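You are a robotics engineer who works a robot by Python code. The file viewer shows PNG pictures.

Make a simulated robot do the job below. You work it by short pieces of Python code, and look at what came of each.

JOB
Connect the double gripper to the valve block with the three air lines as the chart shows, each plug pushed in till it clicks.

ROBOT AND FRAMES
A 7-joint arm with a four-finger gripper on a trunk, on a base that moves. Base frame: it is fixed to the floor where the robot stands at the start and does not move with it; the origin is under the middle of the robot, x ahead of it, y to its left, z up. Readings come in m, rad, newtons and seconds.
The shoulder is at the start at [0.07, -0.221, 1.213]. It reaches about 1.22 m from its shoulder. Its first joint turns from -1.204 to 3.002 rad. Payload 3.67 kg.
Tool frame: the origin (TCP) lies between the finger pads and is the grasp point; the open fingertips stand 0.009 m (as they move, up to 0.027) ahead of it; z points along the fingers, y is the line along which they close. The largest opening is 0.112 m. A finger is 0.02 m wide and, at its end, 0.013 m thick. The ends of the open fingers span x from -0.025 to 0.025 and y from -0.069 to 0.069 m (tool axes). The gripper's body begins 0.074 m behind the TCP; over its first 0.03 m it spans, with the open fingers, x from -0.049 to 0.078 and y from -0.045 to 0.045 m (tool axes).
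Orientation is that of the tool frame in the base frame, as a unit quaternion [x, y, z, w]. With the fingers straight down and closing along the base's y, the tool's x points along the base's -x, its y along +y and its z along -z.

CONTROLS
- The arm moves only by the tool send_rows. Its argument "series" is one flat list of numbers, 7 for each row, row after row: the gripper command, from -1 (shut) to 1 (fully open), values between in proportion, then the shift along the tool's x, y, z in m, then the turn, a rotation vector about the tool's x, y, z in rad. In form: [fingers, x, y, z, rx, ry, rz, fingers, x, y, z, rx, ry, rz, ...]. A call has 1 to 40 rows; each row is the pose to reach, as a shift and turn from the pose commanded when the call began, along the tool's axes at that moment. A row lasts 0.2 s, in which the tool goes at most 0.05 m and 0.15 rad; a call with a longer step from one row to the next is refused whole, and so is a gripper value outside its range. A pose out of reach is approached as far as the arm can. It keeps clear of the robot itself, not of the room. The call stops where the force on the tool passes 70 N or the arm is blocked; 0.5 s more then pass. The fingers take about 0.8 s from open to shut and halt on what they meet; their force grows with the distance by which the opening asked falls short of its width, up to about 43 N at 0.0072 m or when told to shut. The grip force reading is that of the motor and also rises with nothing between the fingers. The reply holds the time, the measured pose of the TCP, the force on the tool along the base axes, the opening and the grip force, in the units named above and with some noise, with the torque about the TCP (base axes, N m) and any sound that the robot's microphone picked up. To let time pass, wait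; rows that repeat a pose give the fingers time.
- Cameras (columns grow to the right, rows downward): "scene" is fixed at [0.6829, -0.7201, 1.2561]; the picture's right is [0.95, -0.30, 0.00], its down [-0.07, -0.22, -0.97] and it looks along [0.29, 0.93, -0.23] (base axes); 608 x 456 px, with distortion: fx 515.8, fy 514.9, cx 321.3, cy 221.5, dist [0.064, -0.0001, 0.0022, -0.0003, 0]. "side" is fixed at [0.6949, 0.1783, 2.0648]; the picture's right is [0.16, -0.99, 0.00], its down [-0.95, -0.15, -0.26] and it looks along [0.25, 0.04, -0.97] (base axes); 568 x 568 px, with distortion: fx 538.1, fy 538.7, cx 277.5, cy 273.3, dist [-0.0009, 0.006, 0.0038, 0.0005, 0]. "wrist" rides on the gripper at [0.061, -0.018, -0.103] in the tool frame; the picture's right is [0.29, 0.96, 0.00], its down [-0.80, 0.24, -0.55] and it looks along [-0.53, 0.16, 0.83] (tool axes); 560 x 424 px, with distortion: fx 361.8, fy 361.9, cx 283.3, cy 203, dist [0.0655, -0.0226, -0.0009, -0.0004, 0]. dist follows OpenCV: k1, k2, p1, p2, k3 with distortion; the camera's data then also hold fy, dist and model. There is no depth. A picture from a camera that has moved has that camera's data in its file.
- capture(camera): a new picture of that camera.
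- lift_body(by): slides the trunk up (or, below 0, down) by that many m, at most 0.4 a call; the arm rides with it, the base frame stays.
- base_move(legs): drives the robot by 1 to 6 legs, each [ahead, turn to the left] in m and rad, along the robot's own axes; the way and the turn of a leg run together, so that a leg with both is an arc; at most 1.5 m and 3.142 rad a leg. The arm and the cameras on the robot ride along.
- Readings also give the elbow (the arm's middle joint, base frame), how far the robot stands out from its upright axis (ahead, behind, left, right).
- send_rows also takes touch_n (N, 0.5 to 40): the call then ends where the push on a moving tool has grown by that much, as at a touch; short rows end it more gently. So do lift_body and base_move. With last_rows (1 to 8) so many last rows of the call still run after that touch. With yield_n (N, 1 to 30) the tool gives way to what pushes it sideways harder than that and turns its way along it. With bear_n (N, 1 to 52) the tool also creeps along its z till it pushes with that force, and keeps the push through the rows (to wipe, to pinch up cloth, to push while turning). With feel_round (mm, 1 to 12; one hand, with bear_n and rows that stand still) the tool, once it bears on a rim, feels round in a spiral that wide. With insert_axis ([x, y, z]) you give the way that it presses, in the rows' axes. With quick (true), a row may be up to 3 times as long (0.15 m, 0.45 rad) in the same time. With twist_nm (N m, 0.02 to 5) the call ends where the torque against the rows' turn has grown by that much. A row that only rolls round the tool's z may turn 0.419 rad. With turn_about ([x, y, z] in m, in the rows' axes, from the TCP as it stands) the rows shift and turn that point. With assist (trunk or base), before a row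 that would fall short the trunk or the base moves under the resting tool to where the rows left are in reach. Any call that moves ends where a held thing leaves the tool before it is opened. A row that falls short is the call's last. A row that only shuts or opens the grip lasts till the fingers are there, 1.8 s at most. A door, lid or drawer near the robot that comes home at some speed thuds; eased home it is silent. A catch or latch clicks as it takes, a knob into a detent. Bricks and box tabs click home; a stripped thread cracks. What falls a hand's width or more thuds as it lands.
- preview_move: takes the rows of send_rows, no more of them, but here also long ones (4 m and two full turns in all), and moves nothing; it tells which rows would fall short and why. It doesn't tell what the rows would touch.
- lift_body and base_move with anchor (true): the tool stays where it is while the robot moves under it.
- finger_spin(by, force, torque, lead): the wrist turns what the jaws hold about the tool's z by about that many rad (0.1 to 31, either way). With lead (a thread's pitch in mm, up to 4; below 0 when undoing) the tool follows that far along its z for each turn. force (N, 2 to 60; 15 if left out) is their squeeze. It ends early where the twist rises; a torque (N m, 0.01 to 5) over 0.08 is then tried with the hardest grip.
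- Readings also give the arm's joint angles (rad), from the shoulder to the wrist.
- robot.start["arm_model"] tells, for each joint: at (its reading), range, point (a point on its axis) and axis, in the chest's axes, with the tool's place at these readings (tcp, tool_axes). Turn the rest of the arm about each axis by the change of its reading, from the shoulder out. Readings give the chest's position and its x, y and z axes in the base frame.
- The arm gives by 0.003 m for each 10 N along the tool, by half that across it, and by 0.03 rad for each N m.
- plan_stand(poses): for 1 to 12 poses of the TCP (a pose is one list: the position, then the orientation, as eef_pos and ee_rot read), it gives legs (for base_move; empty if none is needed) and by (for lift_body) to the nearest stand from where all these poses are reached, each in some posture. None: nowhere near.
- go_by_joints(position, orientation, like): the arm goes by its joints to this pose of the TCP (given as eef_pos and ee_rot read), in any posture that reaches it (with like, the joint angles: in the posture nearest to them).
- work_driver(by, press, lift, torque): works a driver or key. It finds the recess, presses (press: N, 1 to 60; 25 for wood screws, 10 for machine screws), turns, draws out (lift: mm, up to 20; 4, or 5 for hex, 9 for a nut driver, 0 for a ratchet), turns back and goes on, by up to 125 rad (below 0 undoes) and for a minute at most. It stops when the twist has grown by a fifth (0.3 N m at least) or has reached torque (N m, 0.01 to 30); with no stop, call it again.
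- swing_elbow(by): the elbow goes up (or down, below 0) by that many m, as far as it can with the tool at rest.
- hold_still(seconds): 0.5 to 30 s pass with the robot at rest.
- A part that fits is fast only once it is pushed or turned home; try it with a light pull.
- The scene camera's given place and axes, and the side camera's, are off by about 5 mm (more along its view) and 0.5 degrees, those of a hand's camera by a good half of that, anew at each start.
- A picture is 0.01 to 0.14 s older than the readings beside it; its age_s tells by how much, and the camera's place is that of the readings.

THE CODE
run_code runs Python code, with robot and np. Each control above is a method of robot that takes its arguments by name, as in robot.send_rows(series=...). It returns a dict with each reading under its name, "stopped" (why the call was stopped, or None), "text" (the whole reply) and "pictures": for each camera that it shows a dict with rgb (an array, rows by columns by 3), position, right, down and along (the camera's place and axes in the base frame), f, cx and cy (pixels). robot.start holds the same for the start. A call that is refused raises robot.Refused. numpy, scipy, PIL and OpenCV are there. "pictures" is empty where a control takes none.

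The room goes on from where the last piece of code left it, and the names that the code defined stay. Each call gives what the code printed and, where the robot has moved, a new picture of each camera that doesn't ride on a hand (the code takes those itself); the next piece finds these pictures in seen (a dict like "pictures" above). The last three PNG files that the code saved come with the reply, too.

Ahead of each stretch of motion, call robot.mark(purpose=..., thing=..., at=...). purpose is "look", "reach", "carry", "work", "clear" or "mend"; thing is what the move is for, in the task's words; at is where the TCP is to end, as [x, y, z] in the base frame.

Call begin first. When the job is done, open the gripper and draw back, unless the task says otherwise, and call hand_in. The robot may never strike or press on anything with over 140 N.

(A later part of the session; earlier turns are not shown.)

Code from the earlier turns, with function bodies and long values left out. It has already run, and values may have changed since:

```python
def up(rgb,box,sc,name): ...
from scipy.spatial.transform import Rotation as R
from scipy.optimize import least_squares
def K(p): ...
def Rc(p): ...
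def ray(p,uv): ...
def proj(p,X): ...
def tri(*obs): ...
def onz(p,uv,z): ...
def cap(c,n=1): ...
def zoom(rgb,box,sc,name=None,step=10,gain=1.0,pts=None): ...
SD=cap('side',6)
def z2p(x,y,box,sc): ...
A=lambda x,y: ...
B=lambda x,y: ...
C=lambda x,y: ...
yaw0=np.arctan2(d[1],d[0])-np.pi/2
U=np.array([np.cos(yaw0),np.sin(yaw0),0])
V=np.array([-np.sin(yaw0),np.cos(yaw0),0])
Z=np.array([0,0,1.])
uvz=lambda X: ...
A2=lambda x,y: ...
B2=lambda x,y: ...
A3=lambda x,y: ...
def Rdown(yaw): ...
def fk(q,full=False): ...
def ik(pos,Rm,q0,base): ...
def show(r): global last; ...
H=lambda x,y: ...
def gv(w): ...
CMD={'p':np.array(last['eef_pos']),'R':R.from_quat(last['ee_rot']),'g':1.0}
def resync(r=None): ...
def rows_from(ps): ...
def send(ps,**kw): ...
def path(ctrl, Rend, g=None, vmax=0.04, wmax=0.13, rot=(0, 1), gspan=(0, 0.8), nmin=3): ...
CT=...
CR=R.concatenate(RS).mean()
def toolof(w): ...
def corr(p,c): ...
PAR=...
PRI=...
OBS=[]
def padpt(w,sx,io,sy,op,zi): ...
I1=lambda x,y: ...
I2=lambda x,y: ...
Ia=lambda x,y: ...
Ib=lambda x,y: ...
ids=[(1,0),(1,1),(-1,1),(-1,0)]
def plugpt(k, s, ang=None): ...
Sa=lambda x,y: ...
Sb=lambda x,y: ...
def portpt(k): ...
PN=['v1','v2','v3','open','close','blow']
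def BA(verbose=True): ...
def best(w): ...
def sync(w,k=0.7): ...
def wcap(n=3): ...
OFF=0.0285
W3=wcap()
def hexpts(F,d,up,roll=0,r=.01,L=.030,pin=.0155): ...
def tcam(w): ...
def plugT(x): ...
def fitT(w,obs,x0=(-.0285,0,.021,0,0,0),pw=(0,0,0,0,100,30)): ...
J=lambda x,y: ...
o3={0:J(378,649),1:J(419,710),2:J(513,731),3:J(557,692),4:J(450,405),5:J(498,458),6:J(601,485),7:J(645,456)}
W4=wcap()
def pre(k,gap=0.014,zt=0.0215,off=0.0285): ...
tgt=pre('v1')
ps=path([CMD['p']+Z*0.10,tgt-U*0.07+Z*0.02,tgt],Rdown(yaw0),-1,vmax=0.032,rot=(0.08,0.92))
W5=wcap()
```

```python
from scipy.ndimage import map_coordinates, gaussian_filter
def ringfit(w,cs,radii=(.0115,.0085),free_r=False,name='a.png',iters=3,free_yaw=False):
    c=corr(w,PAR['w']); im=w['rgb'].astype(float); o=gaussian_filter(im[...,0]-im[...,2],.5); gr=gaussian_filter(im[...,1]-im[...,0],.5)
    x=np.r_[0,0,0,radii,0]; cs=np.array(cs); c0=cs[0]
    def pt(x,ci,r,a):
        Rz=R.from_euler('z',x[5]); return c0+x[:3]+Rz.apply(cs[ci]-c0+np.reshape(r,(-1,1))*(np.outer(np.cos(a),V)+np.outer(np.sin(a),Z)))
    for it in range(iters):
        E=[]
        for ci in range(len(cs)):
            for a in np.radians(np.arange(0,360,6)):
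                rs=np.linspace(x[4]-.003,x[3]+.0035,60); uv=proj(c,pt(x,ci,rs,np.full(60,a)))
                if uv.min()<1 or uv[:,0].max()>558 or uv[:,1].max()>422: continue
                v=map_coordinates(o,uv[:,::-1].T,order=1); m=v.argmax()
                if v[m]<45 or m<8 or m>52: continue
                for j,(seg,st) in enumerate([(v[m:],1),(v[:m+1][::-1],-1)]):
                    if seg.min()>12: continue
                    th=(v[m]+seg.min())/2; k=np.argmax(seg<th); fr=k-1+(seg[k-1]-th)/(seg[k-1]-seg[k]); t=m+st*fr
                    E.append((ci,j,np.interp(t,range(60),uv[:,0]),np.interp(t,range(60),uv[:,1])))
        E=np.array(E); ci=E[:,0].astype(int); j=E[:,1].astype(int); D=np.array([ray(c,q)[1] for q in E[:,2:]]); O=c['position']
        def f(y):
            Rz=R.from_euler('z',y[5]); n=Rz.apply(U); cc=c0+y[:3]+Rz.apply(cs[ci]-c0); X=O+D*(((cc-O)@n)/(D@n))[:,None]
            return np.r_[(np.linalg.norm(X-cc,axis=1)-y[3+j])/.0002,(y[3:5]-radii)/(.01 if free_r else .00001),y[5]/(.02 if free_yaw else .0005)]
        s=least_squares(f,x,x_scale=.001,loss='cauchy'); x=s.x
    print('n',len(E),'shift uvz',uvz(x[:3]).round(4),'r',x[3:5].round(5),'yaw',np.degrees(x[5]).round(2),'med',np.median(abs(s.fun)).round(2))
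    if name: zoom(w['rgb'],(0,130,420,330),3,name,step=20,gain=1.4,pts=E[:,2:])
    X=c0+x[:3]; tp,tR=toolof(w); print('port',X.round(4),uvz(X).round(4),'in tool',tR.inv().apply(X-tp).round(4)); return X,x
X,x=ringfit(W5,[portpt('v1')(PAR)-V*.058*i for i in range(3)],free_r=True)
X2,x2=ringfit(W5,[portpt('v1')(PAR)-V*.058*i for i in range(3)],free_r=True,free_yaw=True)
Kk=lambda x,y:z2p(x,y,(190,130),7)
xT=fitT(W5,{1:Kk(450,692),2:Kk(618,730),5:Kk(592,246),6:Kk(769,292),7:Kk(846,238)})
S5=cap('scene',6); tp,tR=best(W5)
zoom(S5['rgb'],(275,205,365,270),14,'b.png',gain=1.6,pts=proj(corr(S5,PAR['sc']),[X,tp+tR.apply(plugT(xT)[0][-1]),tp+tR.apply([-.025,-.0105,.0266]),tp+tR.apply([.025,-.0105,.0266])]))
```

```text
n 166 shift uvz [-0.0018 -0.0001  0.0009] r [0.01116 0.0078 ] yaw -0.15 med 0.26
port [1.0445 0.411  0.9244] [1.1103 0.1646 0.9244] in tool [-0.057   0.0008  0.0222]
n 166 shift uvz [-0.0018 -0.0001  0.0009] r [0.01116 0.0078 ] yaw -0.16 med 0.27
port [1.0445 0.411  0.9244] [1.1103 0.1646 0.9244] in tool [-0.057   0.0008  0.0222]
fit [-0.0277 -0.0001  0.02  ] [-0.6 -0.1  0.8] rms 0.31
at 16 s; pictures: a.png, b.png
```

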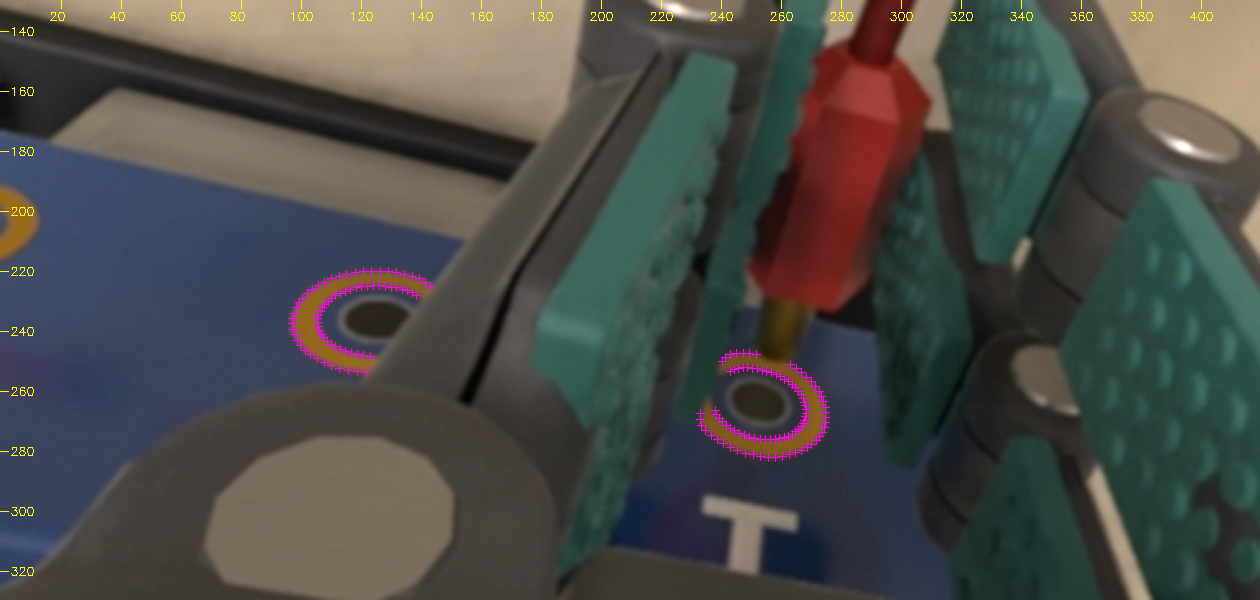

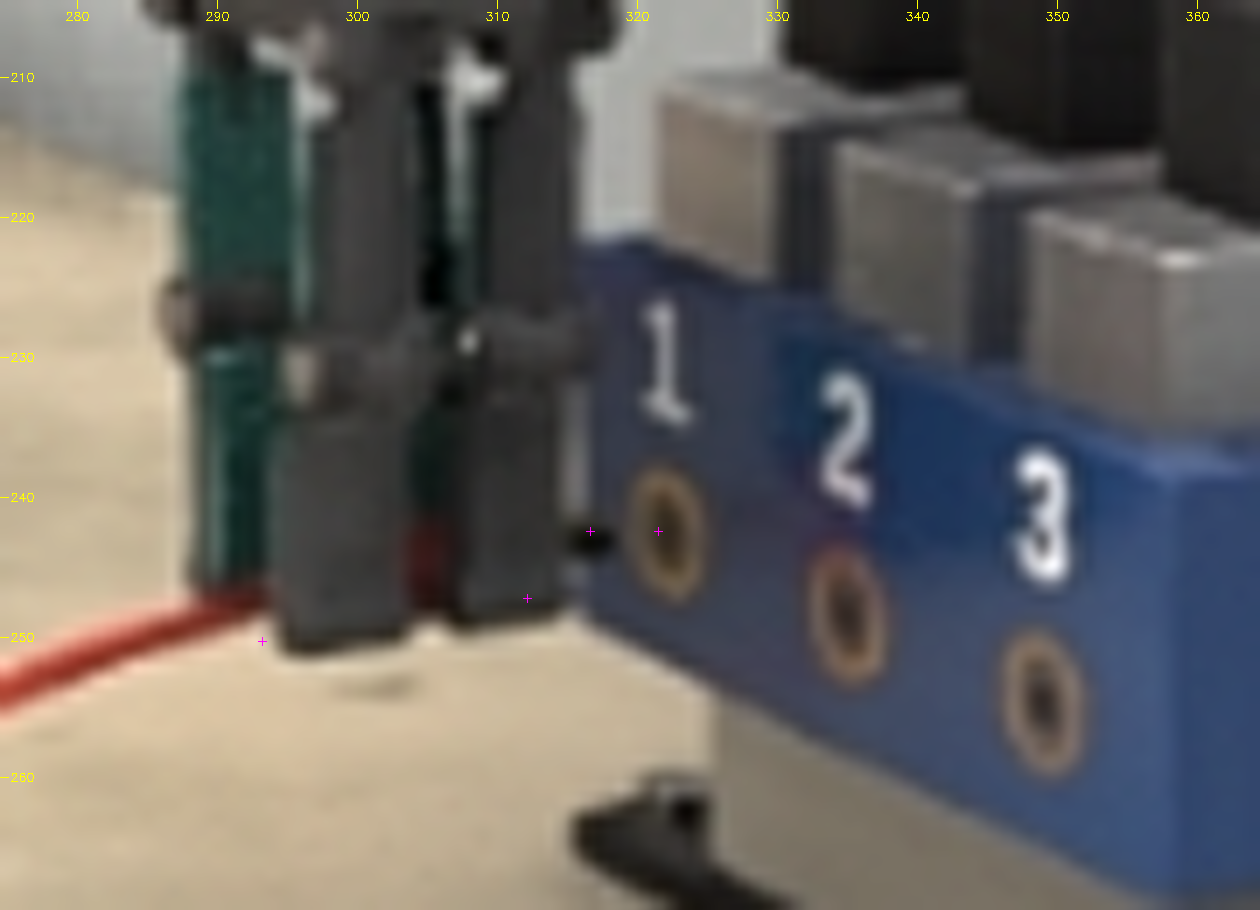

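```python
RAD=tuple(x[3:5])
p0=CMD['p']-Z*0.0007+V*0.0005
robot.mark(purpose='work',thing='push red plug into valve port 1',at=[float(q) for q in p0+U*0.030])
send([(-1,p0+U*s,CMD['R']) for s in [.004,.009,.013,.016,.019,.022,.024,.026,.028,.030]],touch_n=30)
W6=wcap(); print(uvz(toolof(W6)[0]),uvz(W6['tp']),uvz(CMD['p']))
zoom(W6['rgb'],(0,100,420,330),3,'a.png',step=20,gain=1.6,pts=proj(tcam(W6),plugT(xT)[0]))
```

```text
t 18.5 pos [1.0146, 0.4029, 0.944] uvz [1.0794 0.1635 0.944 ] ypr [12.86  0.48 -0.18] Fuvz [-11.3  -1.5  -1.3] T [-0.01  0.25 -0.12] open 0.0196 gf 42.7 stopped None
    joint angles: [2.337, 0.309, 0.272, 1.862, -0.712, -0.651, 0.89]
    joints allow a turn about the tool's z of: [3.142, -4.189]
    err mm [-4.6 -1.7 -0.3] deg [-0.28  0.43 -0.19]
[1.07879975 0.16534649 0.94513834] [1.07935441 0.16351032 0.944     ] [1.08392331 0.16523769 0.94428073]
at 18 s; pictures: scene, side, a.png
```

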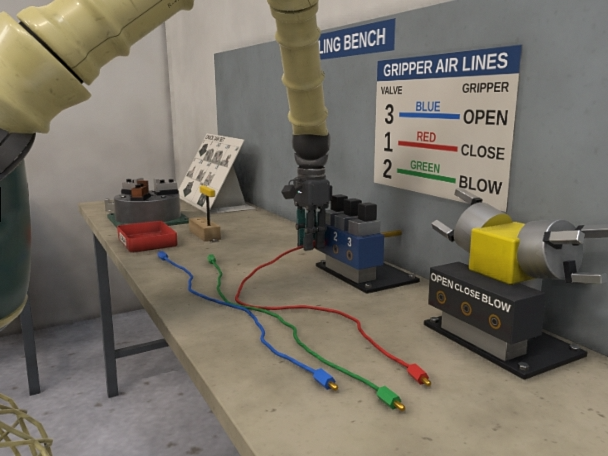

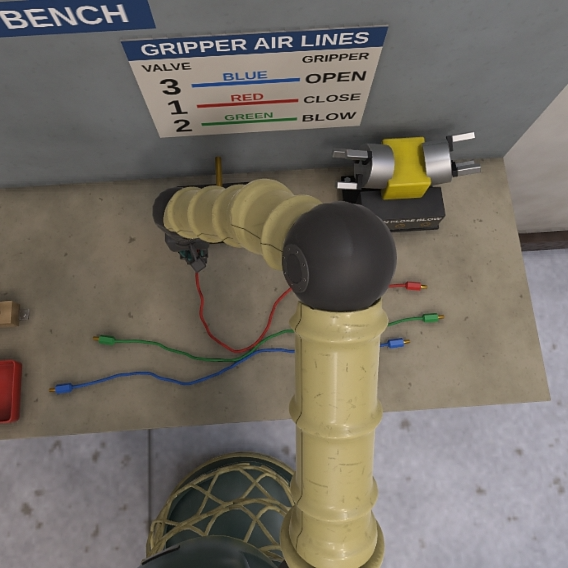

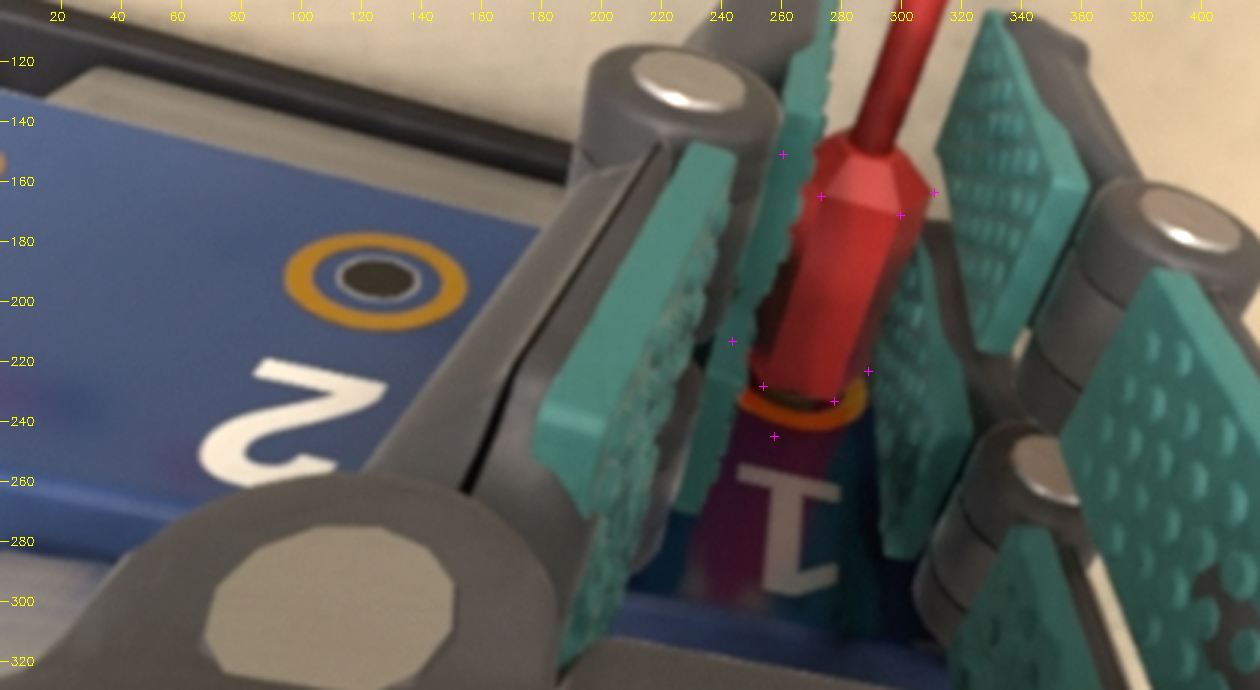

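```python
Xv1=X.copy()
X6,_=ringfit(W6,[Xv1-V*.058],radii=RAD,name=None)
p0=CMD['p'].copy()
robot.mark(purpose='work',thing='push red plug into valve port 1',at=[float(q) for q in p0+U*0.006])
r=send([(-1,p0+U*s,CMD['R']) for s in [.0015,.003,.0045,.006]],touch_n=25)
print(r['text'])
W7=wcap(); print(uvz(toolof(W7)[0]),uvz(W7['tp']),uvz(CMD['p']))
X7,_=ringfit(W7,[Xv1-V*.058],radii=RAD,name=None)
zoom(W7['rgb'],(0,100,420,330),3,'a.png',step=20,gain=1.6,pts=proj(tcam(W7),plugT(xT)[0]))
```

```text
n 120 shift uvz [0.0003 0.0008 0.0001] r [0.01115 0.00781] yaw -0.0 med 0.29
port [1.0577 0.3553 0.9245] [1.1106 0.1074 0.9245] in tool [-0.032  -0.0578  0.0206]
t 19.5 pos [1.0185, 0.4051, 0.9451] uvz [1.0837 0.1648 0.9451] ypr [12.97  0.71 -0.15] Fuvz [-13.7  -0.   -3.7] T [-0.06  0.32 -0.06] open 0.0196 gf 42.8 stopped None
    joint angles: [2.332, 0.312, 0.276, 1.85, -0.709, -0.66, 0.88]
    joints allow a turn about the tool's z of: [3.142, -4.189]
    heard: snap
    err mm [-6.3 -0.5  0.8] deg [-0.31  0.66 -0.07]
time: 19.5
eef_pos: [1.0185, 0.4051, 0.9451]
ee_rot: [-0.113, 0.994, -0.002, -0.006]
contact_force: [-13.3, -3.1, -3.7]
wrist_torque: [-0.13, 0.3, -0.06]
opening: 0.0196
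gripper_force: 42.8
joint angles: [2.332, 0.312, 0.276, 1.85, -0.709, -0.66, 0.88]
elbow: [0.8596, 0.1353, 1.5326]
joints allow a turn about the tool's z of: [3.142, -4.189]
trunk travel left (down, up): [-0.661, 0.179]
robot x, y, heading: [0.2832, 0.2251, 0.535]
stands out: [0.799, 0.28, 0.3, 0.455]
chest position: [0.2803, 0.2222, 1.2139]
chest axes: [[0.8601, 0.5101, 0.0005], [-0.5101, 0.8601, 0.0002], [-0.0004, -0.0004, 1.0]]
heard: snap
[1.08321296 0.1649842  0.94532628] [1.08365032 0.16477333 0.9451    ] [1.08992331 0.16523769 0.94428073]
n 120 shift uvz [0.0002 0.0004 0.0003] r [0.01116 0.00781] yaw -0.0 med 0.29
port [1.0577 0.3549 0.9246] [1.1105 0.107  0.9246] in tool [-0.0276 -0.0578  0.0206]
at 20 s; pictures: scene, side, a.png
```

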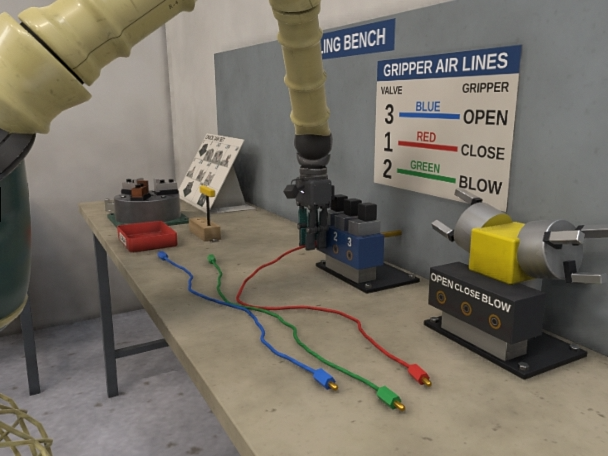

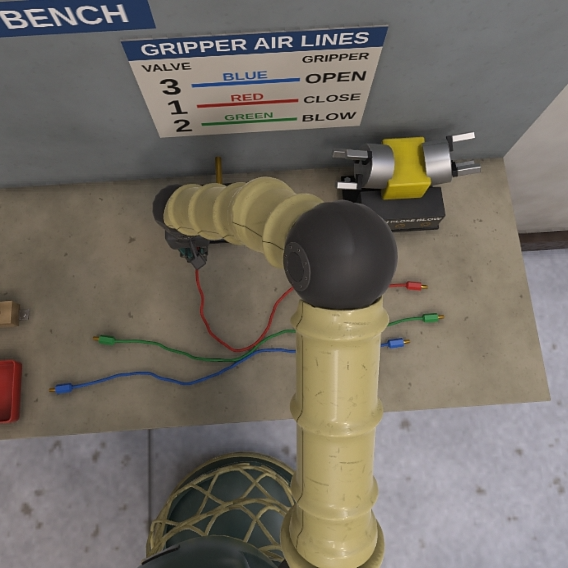

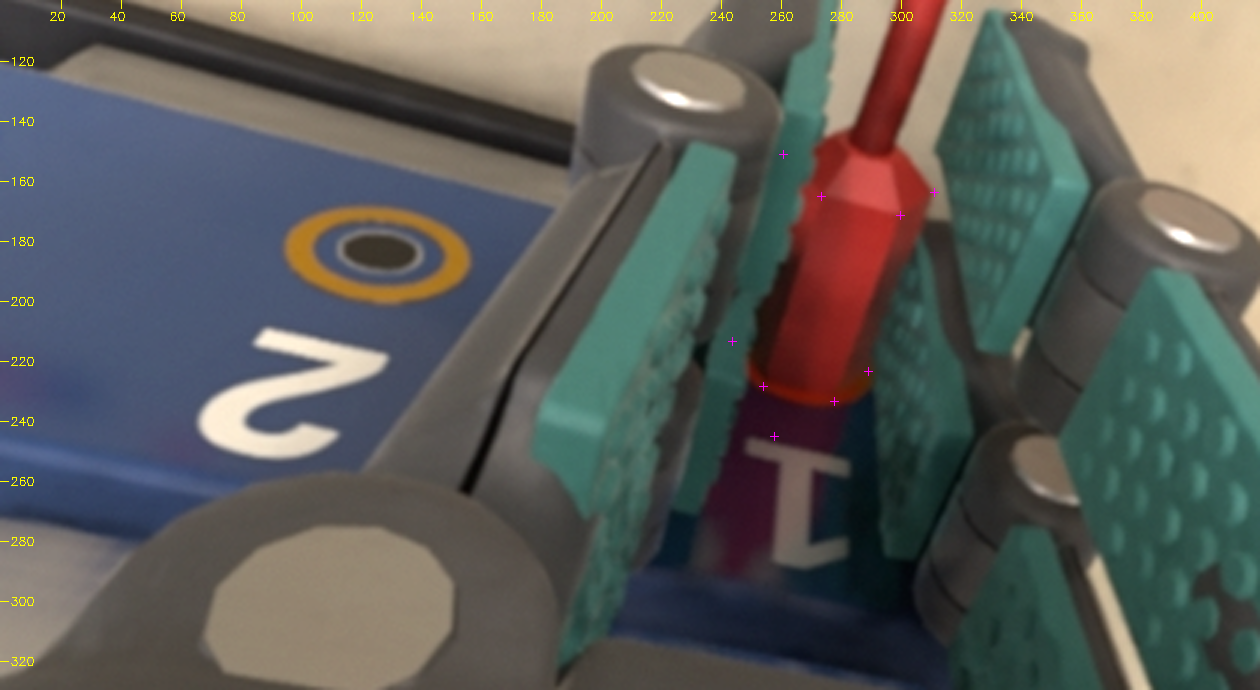

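```python
p0=CMD['p'].copy()
robot.mark(purpose='work',thing='light pull on red plug in valve port 1',at=[float(q) for q in p0-U*0.008])
r=send([(-1,p0-U*s,CMD['R']) for s in [.003,.0055]])
f=np.array(r['contact_force'])@U; k=(f+13.7)/0.0055; print('stiffness',k,r['chest position'])
if f<3:
    r=send([(-1,CMD['p']-U*min(0.004,(4.5-f)/k),CMD['R'])]); print(r['chest position'])
W8=wcap(); print(uvz(toolof(W8)[0]),uvz(W8['tp']),uvz(CMD['p']))
X8,_=ringfit(W8,[Xv1-V*.058],radii=RAD,name=None)
zoom(W8['rgb'],(0,100,420,330),3,'a.png',step=20,gain=1.6,pts=proj(tcam(W8),plugT(xT)[0]))
D1=cap('side',4); zoom(D1['rgb'],(40,320,140,400),10,'b.png',gain=1.4)
```

```text
t 20.1 pos [1.0184, 0.405, 0.9449] uvz [1.0835 0.1647 0.9449] ypr [12.97  0.34  0.04] Fuvz [-3.   1.9 -4.2] T [0.02 0.21 0.01] open 0.0196 gf 43.2 stopped None
    joint angles: [2.335, 0.311, 0.271, 1.857, -0.71, -0.651, 0.883]
    joints allow a turn about the tool's z of: [3.142, -4.189]
    err mm [-0.9 -0.5  0.6] deg [-0.04  0.34 -0.07]
stiffness 1937.9214143811323 [0.2826, 0.2238, 1.2125]
t 20.5 pos [1.0183, 0.4048, 0.9446] uvz [1.0834 0.1645 0.9446] ypr [13.1  -0.13  0.1 ] Fuvz [ 6.7  4.  -3.4] T [ 0.05 -0.01  0.08] open 0.0196 gf 42.9 stopped None
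    joint angles: [2.34, 0.305, 0.267, 1.864, -0.716, -0.637, 0.887]
    joints allow a turn about the tool's z of: [3.142, -4.189]
    err mm [ 2.9 -0.7  0.3] deg [ 0.13 -0.1   0.05]
[0.2833, 0.2233, 1.213]
[1.08348702 0.16490949 0.94462621] [1.08338777 0.16452621 0.9446    ] [1.0805318  0.16523769 0.94428073]
n 120 shift uvz [ 0.001   0.0005 -0.0002] r [0.01115 0.00781] yaw -0.0 med 0.32
port [1.0584 0.3552 0.9241] [1.1113 0.1071 0.9241] in tool [-0.0276 -0.0579  0.0205]
at 21 s; pictures: scene, side, a.png, b.png
```

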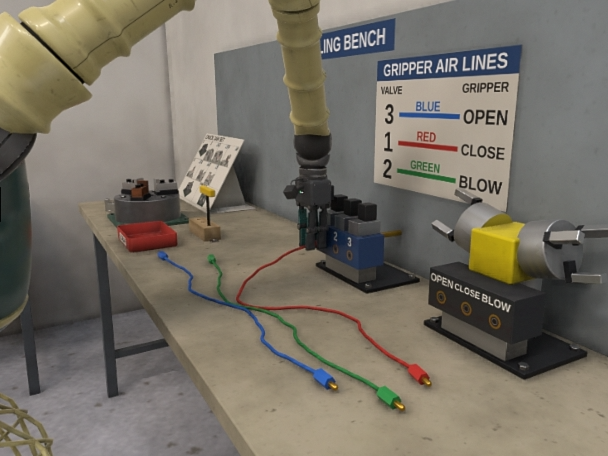

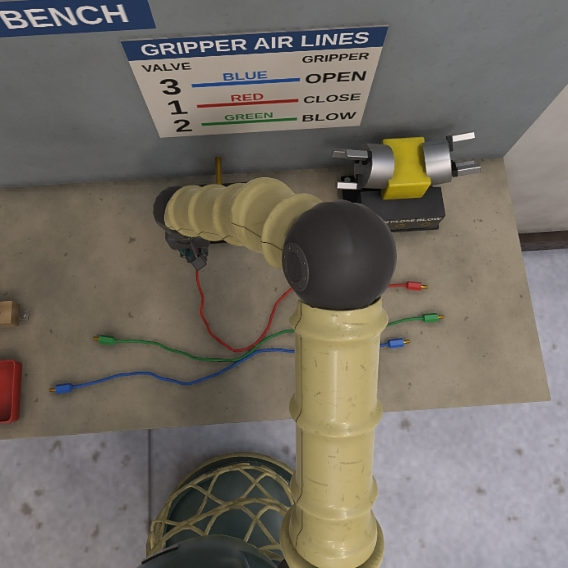

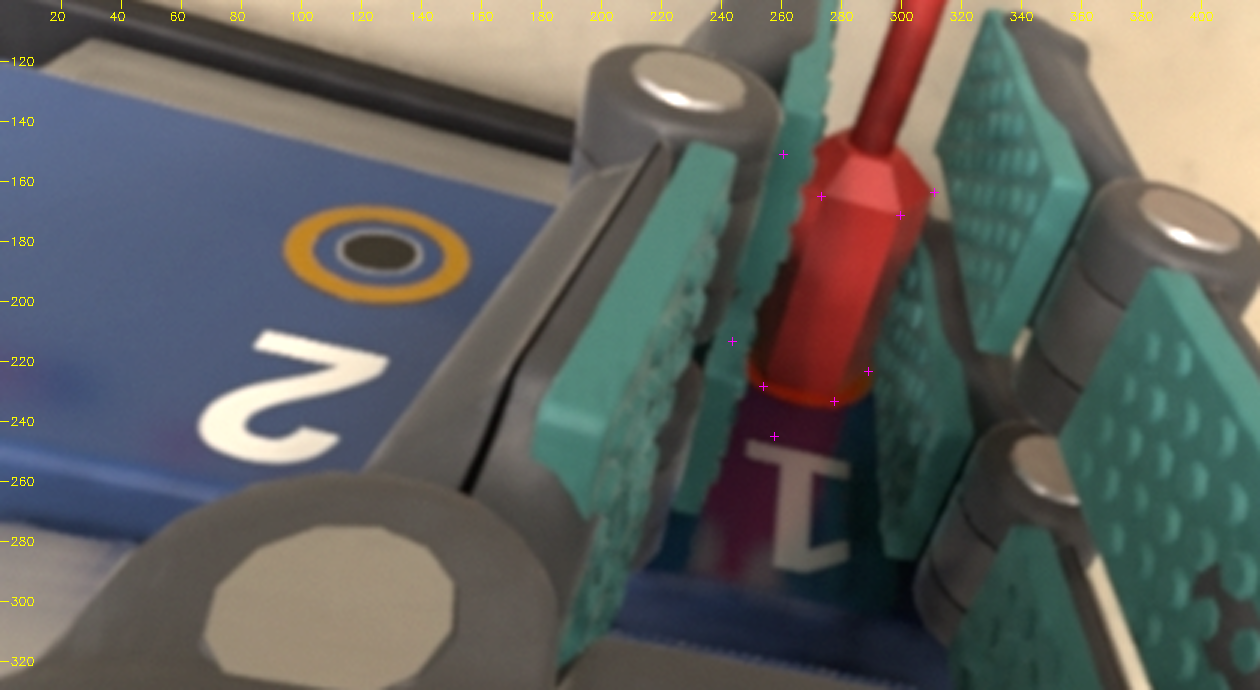

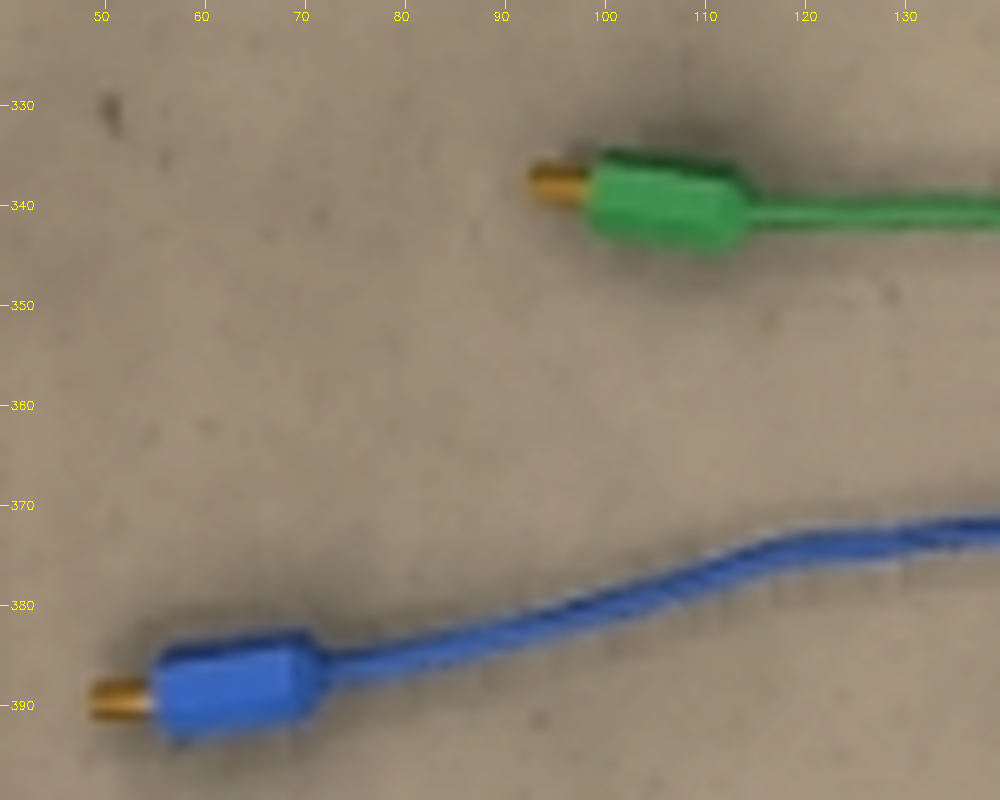

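```python
ZP=0.8573
def sideplug(back,front,tip):
    c=corr(SD,PAR['sd']); a,b,t=[onz(c,q,ZP) for q in (back,front,tip)]; d=(t-a)/np.linalg.norm(t-a)
    F=((a+b)/2+d*0.0164+t-d*0.0157)/2; yw=np.arctan2(d[1],d[0]); print('plug',F.round(4),uvz(F).round(4),np.degrees(yw).round(1)); return F,yw
Q=lambda x,y:z2p(x,y,(40,320),10)
F,yw=sideplug(Q(752,210),Q(590,191),Q(528,183)); Fb,ywb=sideplug(Q(328,671),Q(154,692),Q(90,702))
dirv=lambda yw:np.array([np.cos(yw),np.sin(yw),0])
fl=lambda p:[float(q) for q in p]
def release(thing):
    p0=CMD['p'].copy(); e=p0-U*0.007+Z*0.028
    robot.mark(purpose='clear',thing=thing,at=fl(e))
    return send([(gv(.036),p0+U*0.001,CMD['R']),(gv(.036),p0+U*0.0005,CMD['R']),(gv(.036),p0+Z*0.001,CMD['R']),(gv(.036),p0-U*0.002+Z*0.011,CMD['R']),(gv(.036),e,CMD['R'])])
release('red plug in valve port 1')
tgt=F-dirv(yw)*OFF; tgt[2]=0.908
ps=path([CMD['p']+Z*0.03-U*0.03,tgt+Z*0.08,tgt],Rdown(yw),gv(0.040),rot=(0.1,0.92))
robot.mark(purpose='reach',thing='green air line, valve-end plug',at=fl(tgt))
send(ps)
W9=wcap(); print(uvz(toolof(W9)[0]),uvz(W9['tp']),uvz(CMD['p']))
zoom(W9['rgb'],(190,70,360,240),6,'a.png',step=20,gain=1.5,pts=proj(corr(W9,PAR['w']),hexpts(F,dirv(yw),Z)))
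```

```text
plug [0.7997 0.5919 0.8573] [0.9127 0.3961 0.8573] 92.2
plug [0.6782 0.659  0.8573] [0.8095 0.4889 0.8573] 106.3
t 23.1 pos [1.0075, 0.4031, 0.9741] uvz [1.0725 0.1653 0.9741] ypr [13.1  -0.11 -0.01] Fuvz [0.7 0.4 0.9] T [ 0.04 -0.01 -0.01] open 0.0358 gf 0.1 stopped None
    joint angles: [2.396, 0.307, 0.271, 1.89, -0.693, -0.667, 0.883]
    joints allow a turn about the tool's z of: [3.142, -4.189]
    err mm [-1.   0.1  1.8] deg [ 0.01 -0.11  0.05]
t 26.9 pos [0.8009, 0.5634, 0.9078] uvz [0.9074 0.3681 0.9078] ypr [91.62  0.17 -0.32] Fuvz [-0.3  0.7  0.1] T [0.04 0.   0.02] open 0.0388 gf 0.1 stopped None
    joint angles: [2.215, 0.105, 0.632, 1.984, -1.054, -0.654, 0.225]
    joints allow a turn about the tool's z of: [2.618, -3.316]
    err mm [ 0.1 -0.  -0.2] deg [-0.16 -0.33 -0.56]
[0.90794256 0.36933101 0.90890738] [0.90739309 0.36810074 0.9078    ] [0.90728766 0.36811152 0.908     ]
at 27 s; pictures: scene, side, a.png
```

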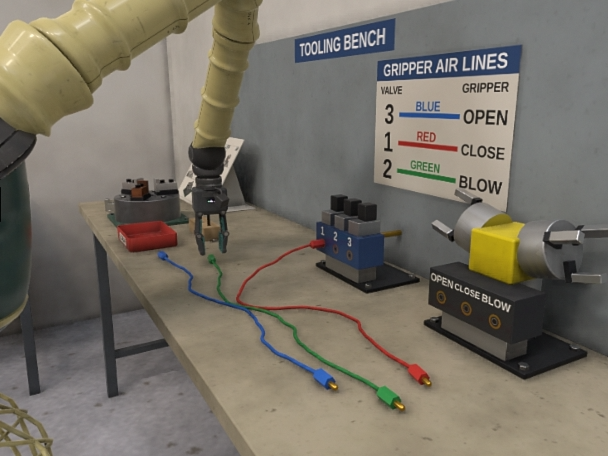

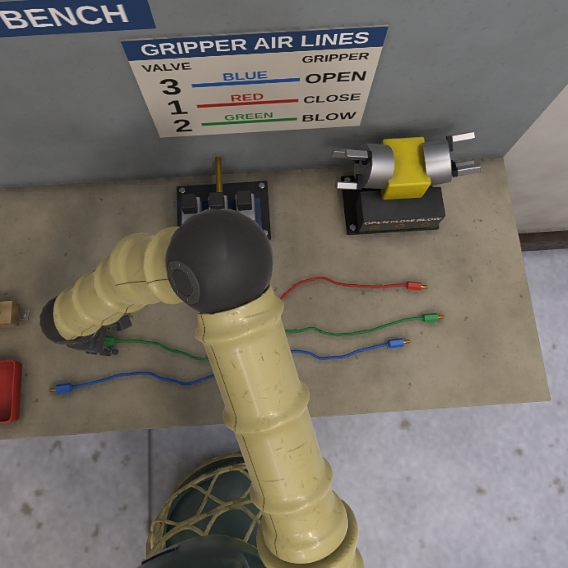

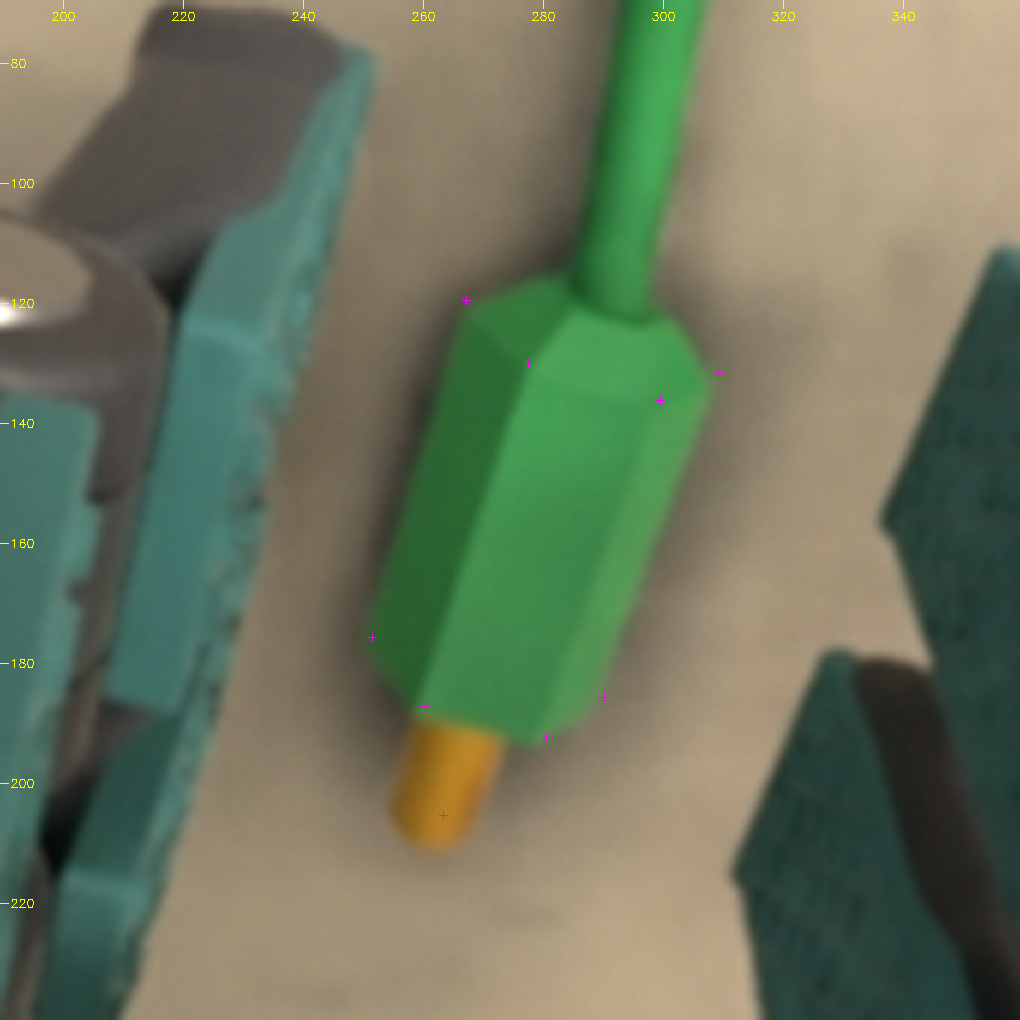

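```python
G=lambda x,y:z2p(x,y,(190,70),6)
def fitW(w,obs,F,yw):
    c=corr(w,PAR['w']); idx=list(obs); uv=np.array([obs[i] for i in idx])
    s=least_squares(lambda x:np.r_[(proj(c,hexpts(x[:3],dirv(x[3]),Z,x[4],r=.0099,L=.0304)[idx])-uv).ravel()/.5,(x[2]-ZP)/.001,x[4]/.2],np.r_[F,yw,0],x_scale=.001)
    print('plug',s.x[:3].round(4),np.degrees(s.x[3:]).round(1),'rms',np.sqrt(np.mean(s.fun**2)).round(2)); return s.x[:3],s.x[3]
F,yw=fitW(W9,{0:G(365,645),1:G(416,715),2:G(540,746),3:G(597,705),4:G(464,309),5:G(528,370),6:G(658,407),7:G(716,378)},F,yw)
def grasp(w,F,yw,thing):
    tp,_=toolof(w); d=F-dirv(yw)*OFF+Z*0.0205-tp
    bp,_=best(w); lag=bp-CMD['p']
    tgt=CMD['p']+d+0.5*lag; print('target',tgt,uvz(tgt))
    ps=path([tgt+Z*0.012,tgt],Rdown(yw),gv(0.034),vmax=0.012,nmin=4)
    ps+=[(gv(.025),tgt,Rdown(yw)),(gv(.02),tgt,Rdown(yw)),(-1,tgt,Rdown(yw))]
    robot.mark(purpose='reach',thing=thing,at=fl(tgt))
    send(ps)
    w=wcap(); print(uvz(toolof(w)[0]),uvz(w['tp']),uvz(CMD['p']))
    zoom(w['rgb'],(190,130,340,310),7,'a.png',step=20,gain=1.6,pts=proj(tcam(w),plugT([-.0285,0,.0205,0,0,0])[0]))
    return w
W10=grasp(W9,F,yw,'green air line, valve-end plug')
```

```text
plug [0.8001 0.5927 0.8576] [91.5  0.8] rms 0.42
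target [0.80061156 0.56321483 0.87737972] [0.9070703  0.36798545 0.87737972]
t 29.1 pos [0.8009, 0.5647, 0.8759] uvz [0.9077 0.3694 0.8759] ypr [91.3   0.24 -0.08] Fuvz [1.  0.3 0.3] T [-0.02 -0.01 -0.01] open 0.0194 gf 42.7 stopped None
    mean force: [0.0, -0.03, 0.39]
    joint angles: [2.173, 0.08, 0.606, 1.969, -1.087, -0.614, 0.257]
    joints allow a turn about the tool's z of: [2.618, -3.316]
    err mm [ 0.6  1.4 -1.5] deg [-0.24 -0.08 -0.22]
[0.9078131  0.37045781 0.8780417 ] [0.90768649 0.3693672  0.8759    ] [0.9070703  0.36798545 0.87737972]
at 29 s; pictures: scene, side, a.png
```

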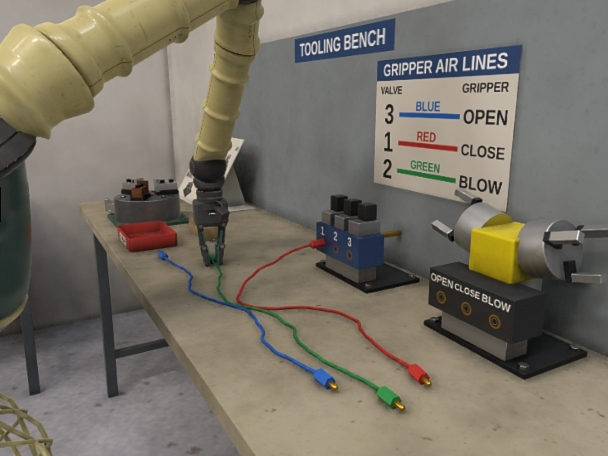

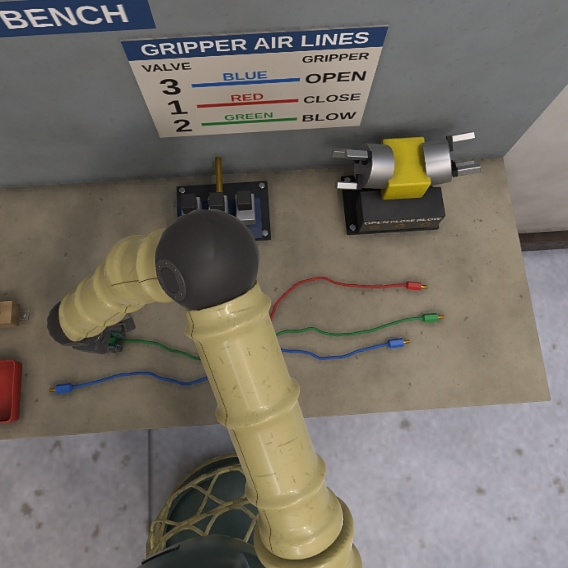

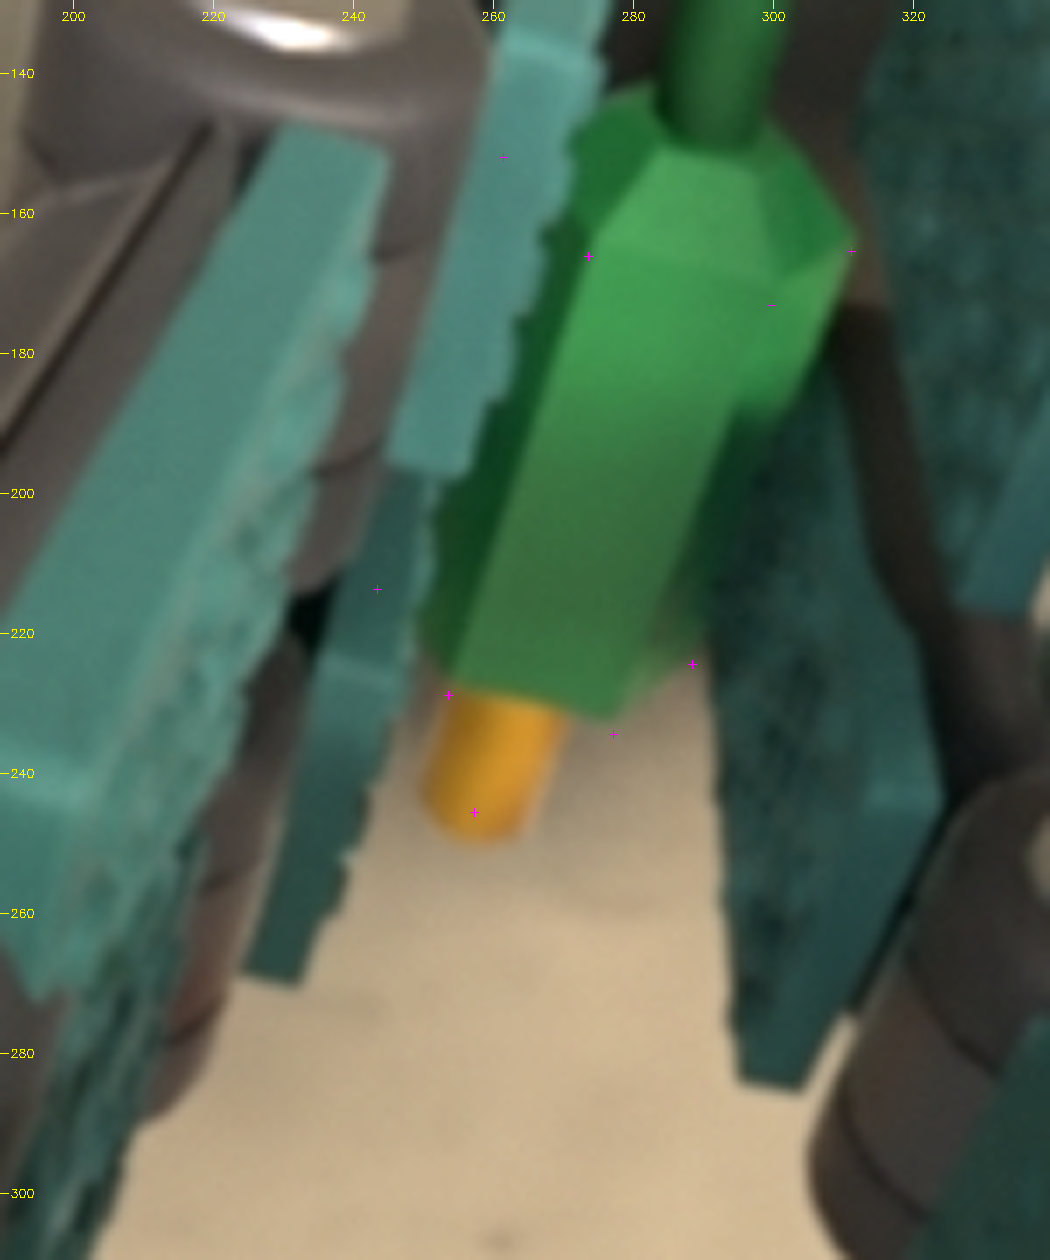

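```python
xT=fitT(W10,{1:Kk(450,683),2:Kk(614,722),5:Kk(592,240),6:Kk(778,286),7:Kk(856,234)})
PORT={k:U*1.1108+V*(0.1648-0.058*i)+Z*0.9244 for i,k in enumerate(PN[:3])}
def pre(k,zt,off,gap=0.013): return PORT[k]-U*(off+0.0157+gap)+Z*zt
tgt=pre('v2',0.0198,0.0273)
ps=path([CMD['p']+Z*0.17,tgt-U*0.02+Z*0.10,tgt-U*0.02+Z*0.02,tgt],Rdown(yaw0),-1,vmax=0.035,rot=(0.08,0.8))
print(len(ps),robot.preview_move(series=rows_from(ps))['text'])
q=np.array([uvz(p[1]) for p in ps]); print(q.round(3))
assert all(q[(q[:,1]>0.122)&(q[:,1]<0.21),2]>0.972)
robot.mark(purpose='carry',thing='green plug to valve port 2',at=fl(tgt))
send(ps)
def atport(ks):
    w=wcap(); print(uvz(toolof(w)[0]),uvz(w['tp']),uvz(CMD['p']))
    X,_=ringfit(w,[PORT[k] for k in ks],radii=RAD,name='b.png')
    zoom(w['rgb'],(190,130,340,310),7,'a.png',step=20,gain=1.8,pts=proj(tcam(w),plugT(xT)[0]))
    tp,tR=toolof(w); return w,tR.inv().apply(X-tp)
W11,pT=atport(['v2','v3'])
```

```text
fit [-0.0271 -0.0003  0.0199] [ 0.1 -0.   0.3] rms 0.12
20 every row is in reach
[[0.907 0.368 0.88 ]
 [0.907 0.368 0.888]
 [0.908 0.366 0.901]
 [0.91  0.361 0.919]
 [0.915 0.352 0.94 ]
 [0.923 0.336 0.961]
 [0.932 0.318 0.977]
 [0.942 0.297 0.99 ]
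 [0.953 0.275 0.999]
 [0.964 0.252 1.006]
 [0.976 0.228 1.009]
 [0.988 0.204 1.01 ]
 [1.    0.181 1.007]
 [1.012 0.158 1.001]
 [1.024 0.137 0.992]
 [1.035 0.12  0.978]
 [1.043 0.111 0.964]
 [1.049 0.107 0.953]
 [1.053 0.107 0.946]
 [1.055 0.107 0.944]]
t 33.7 pos [1.0032, 0.3416, 0.9434] uvz [1.0544 0.1064 0.9434] ypr [12.86 -0.21 -0.14] Fuvz [-0.6  0.6  0.4] T [-0.01  0.   -0.04] open 0.0194 gf 42.6 stopped None
    joint angles: [2.409, 0.363, 0.188, 1.976, -0.777, -0.588, 0.894]
    joints allow a turn about the tool's z of: [3.316, -4.189]
    err mm [-0.4 -0.4 -0.8] deg [-0.09 -0.24 -0.19]
[1.05326954 0.10713087 0.94577556] [1.05441324 0.10636499 0.9434    ] [1.0548 0.1068 0.9442]
n 168 shift uvz [-0.0001  0.0011 -0.0003] r [0.01116 0.0078 ] yaw -0.11 med 0.28
port [1.0576 0.3558 0.9241] [1.1107 0.1079 0.9241] in tool [-0.0573  0.001   0.0219]
at 34 s; pictures: scene, side, b.png, a.png
```

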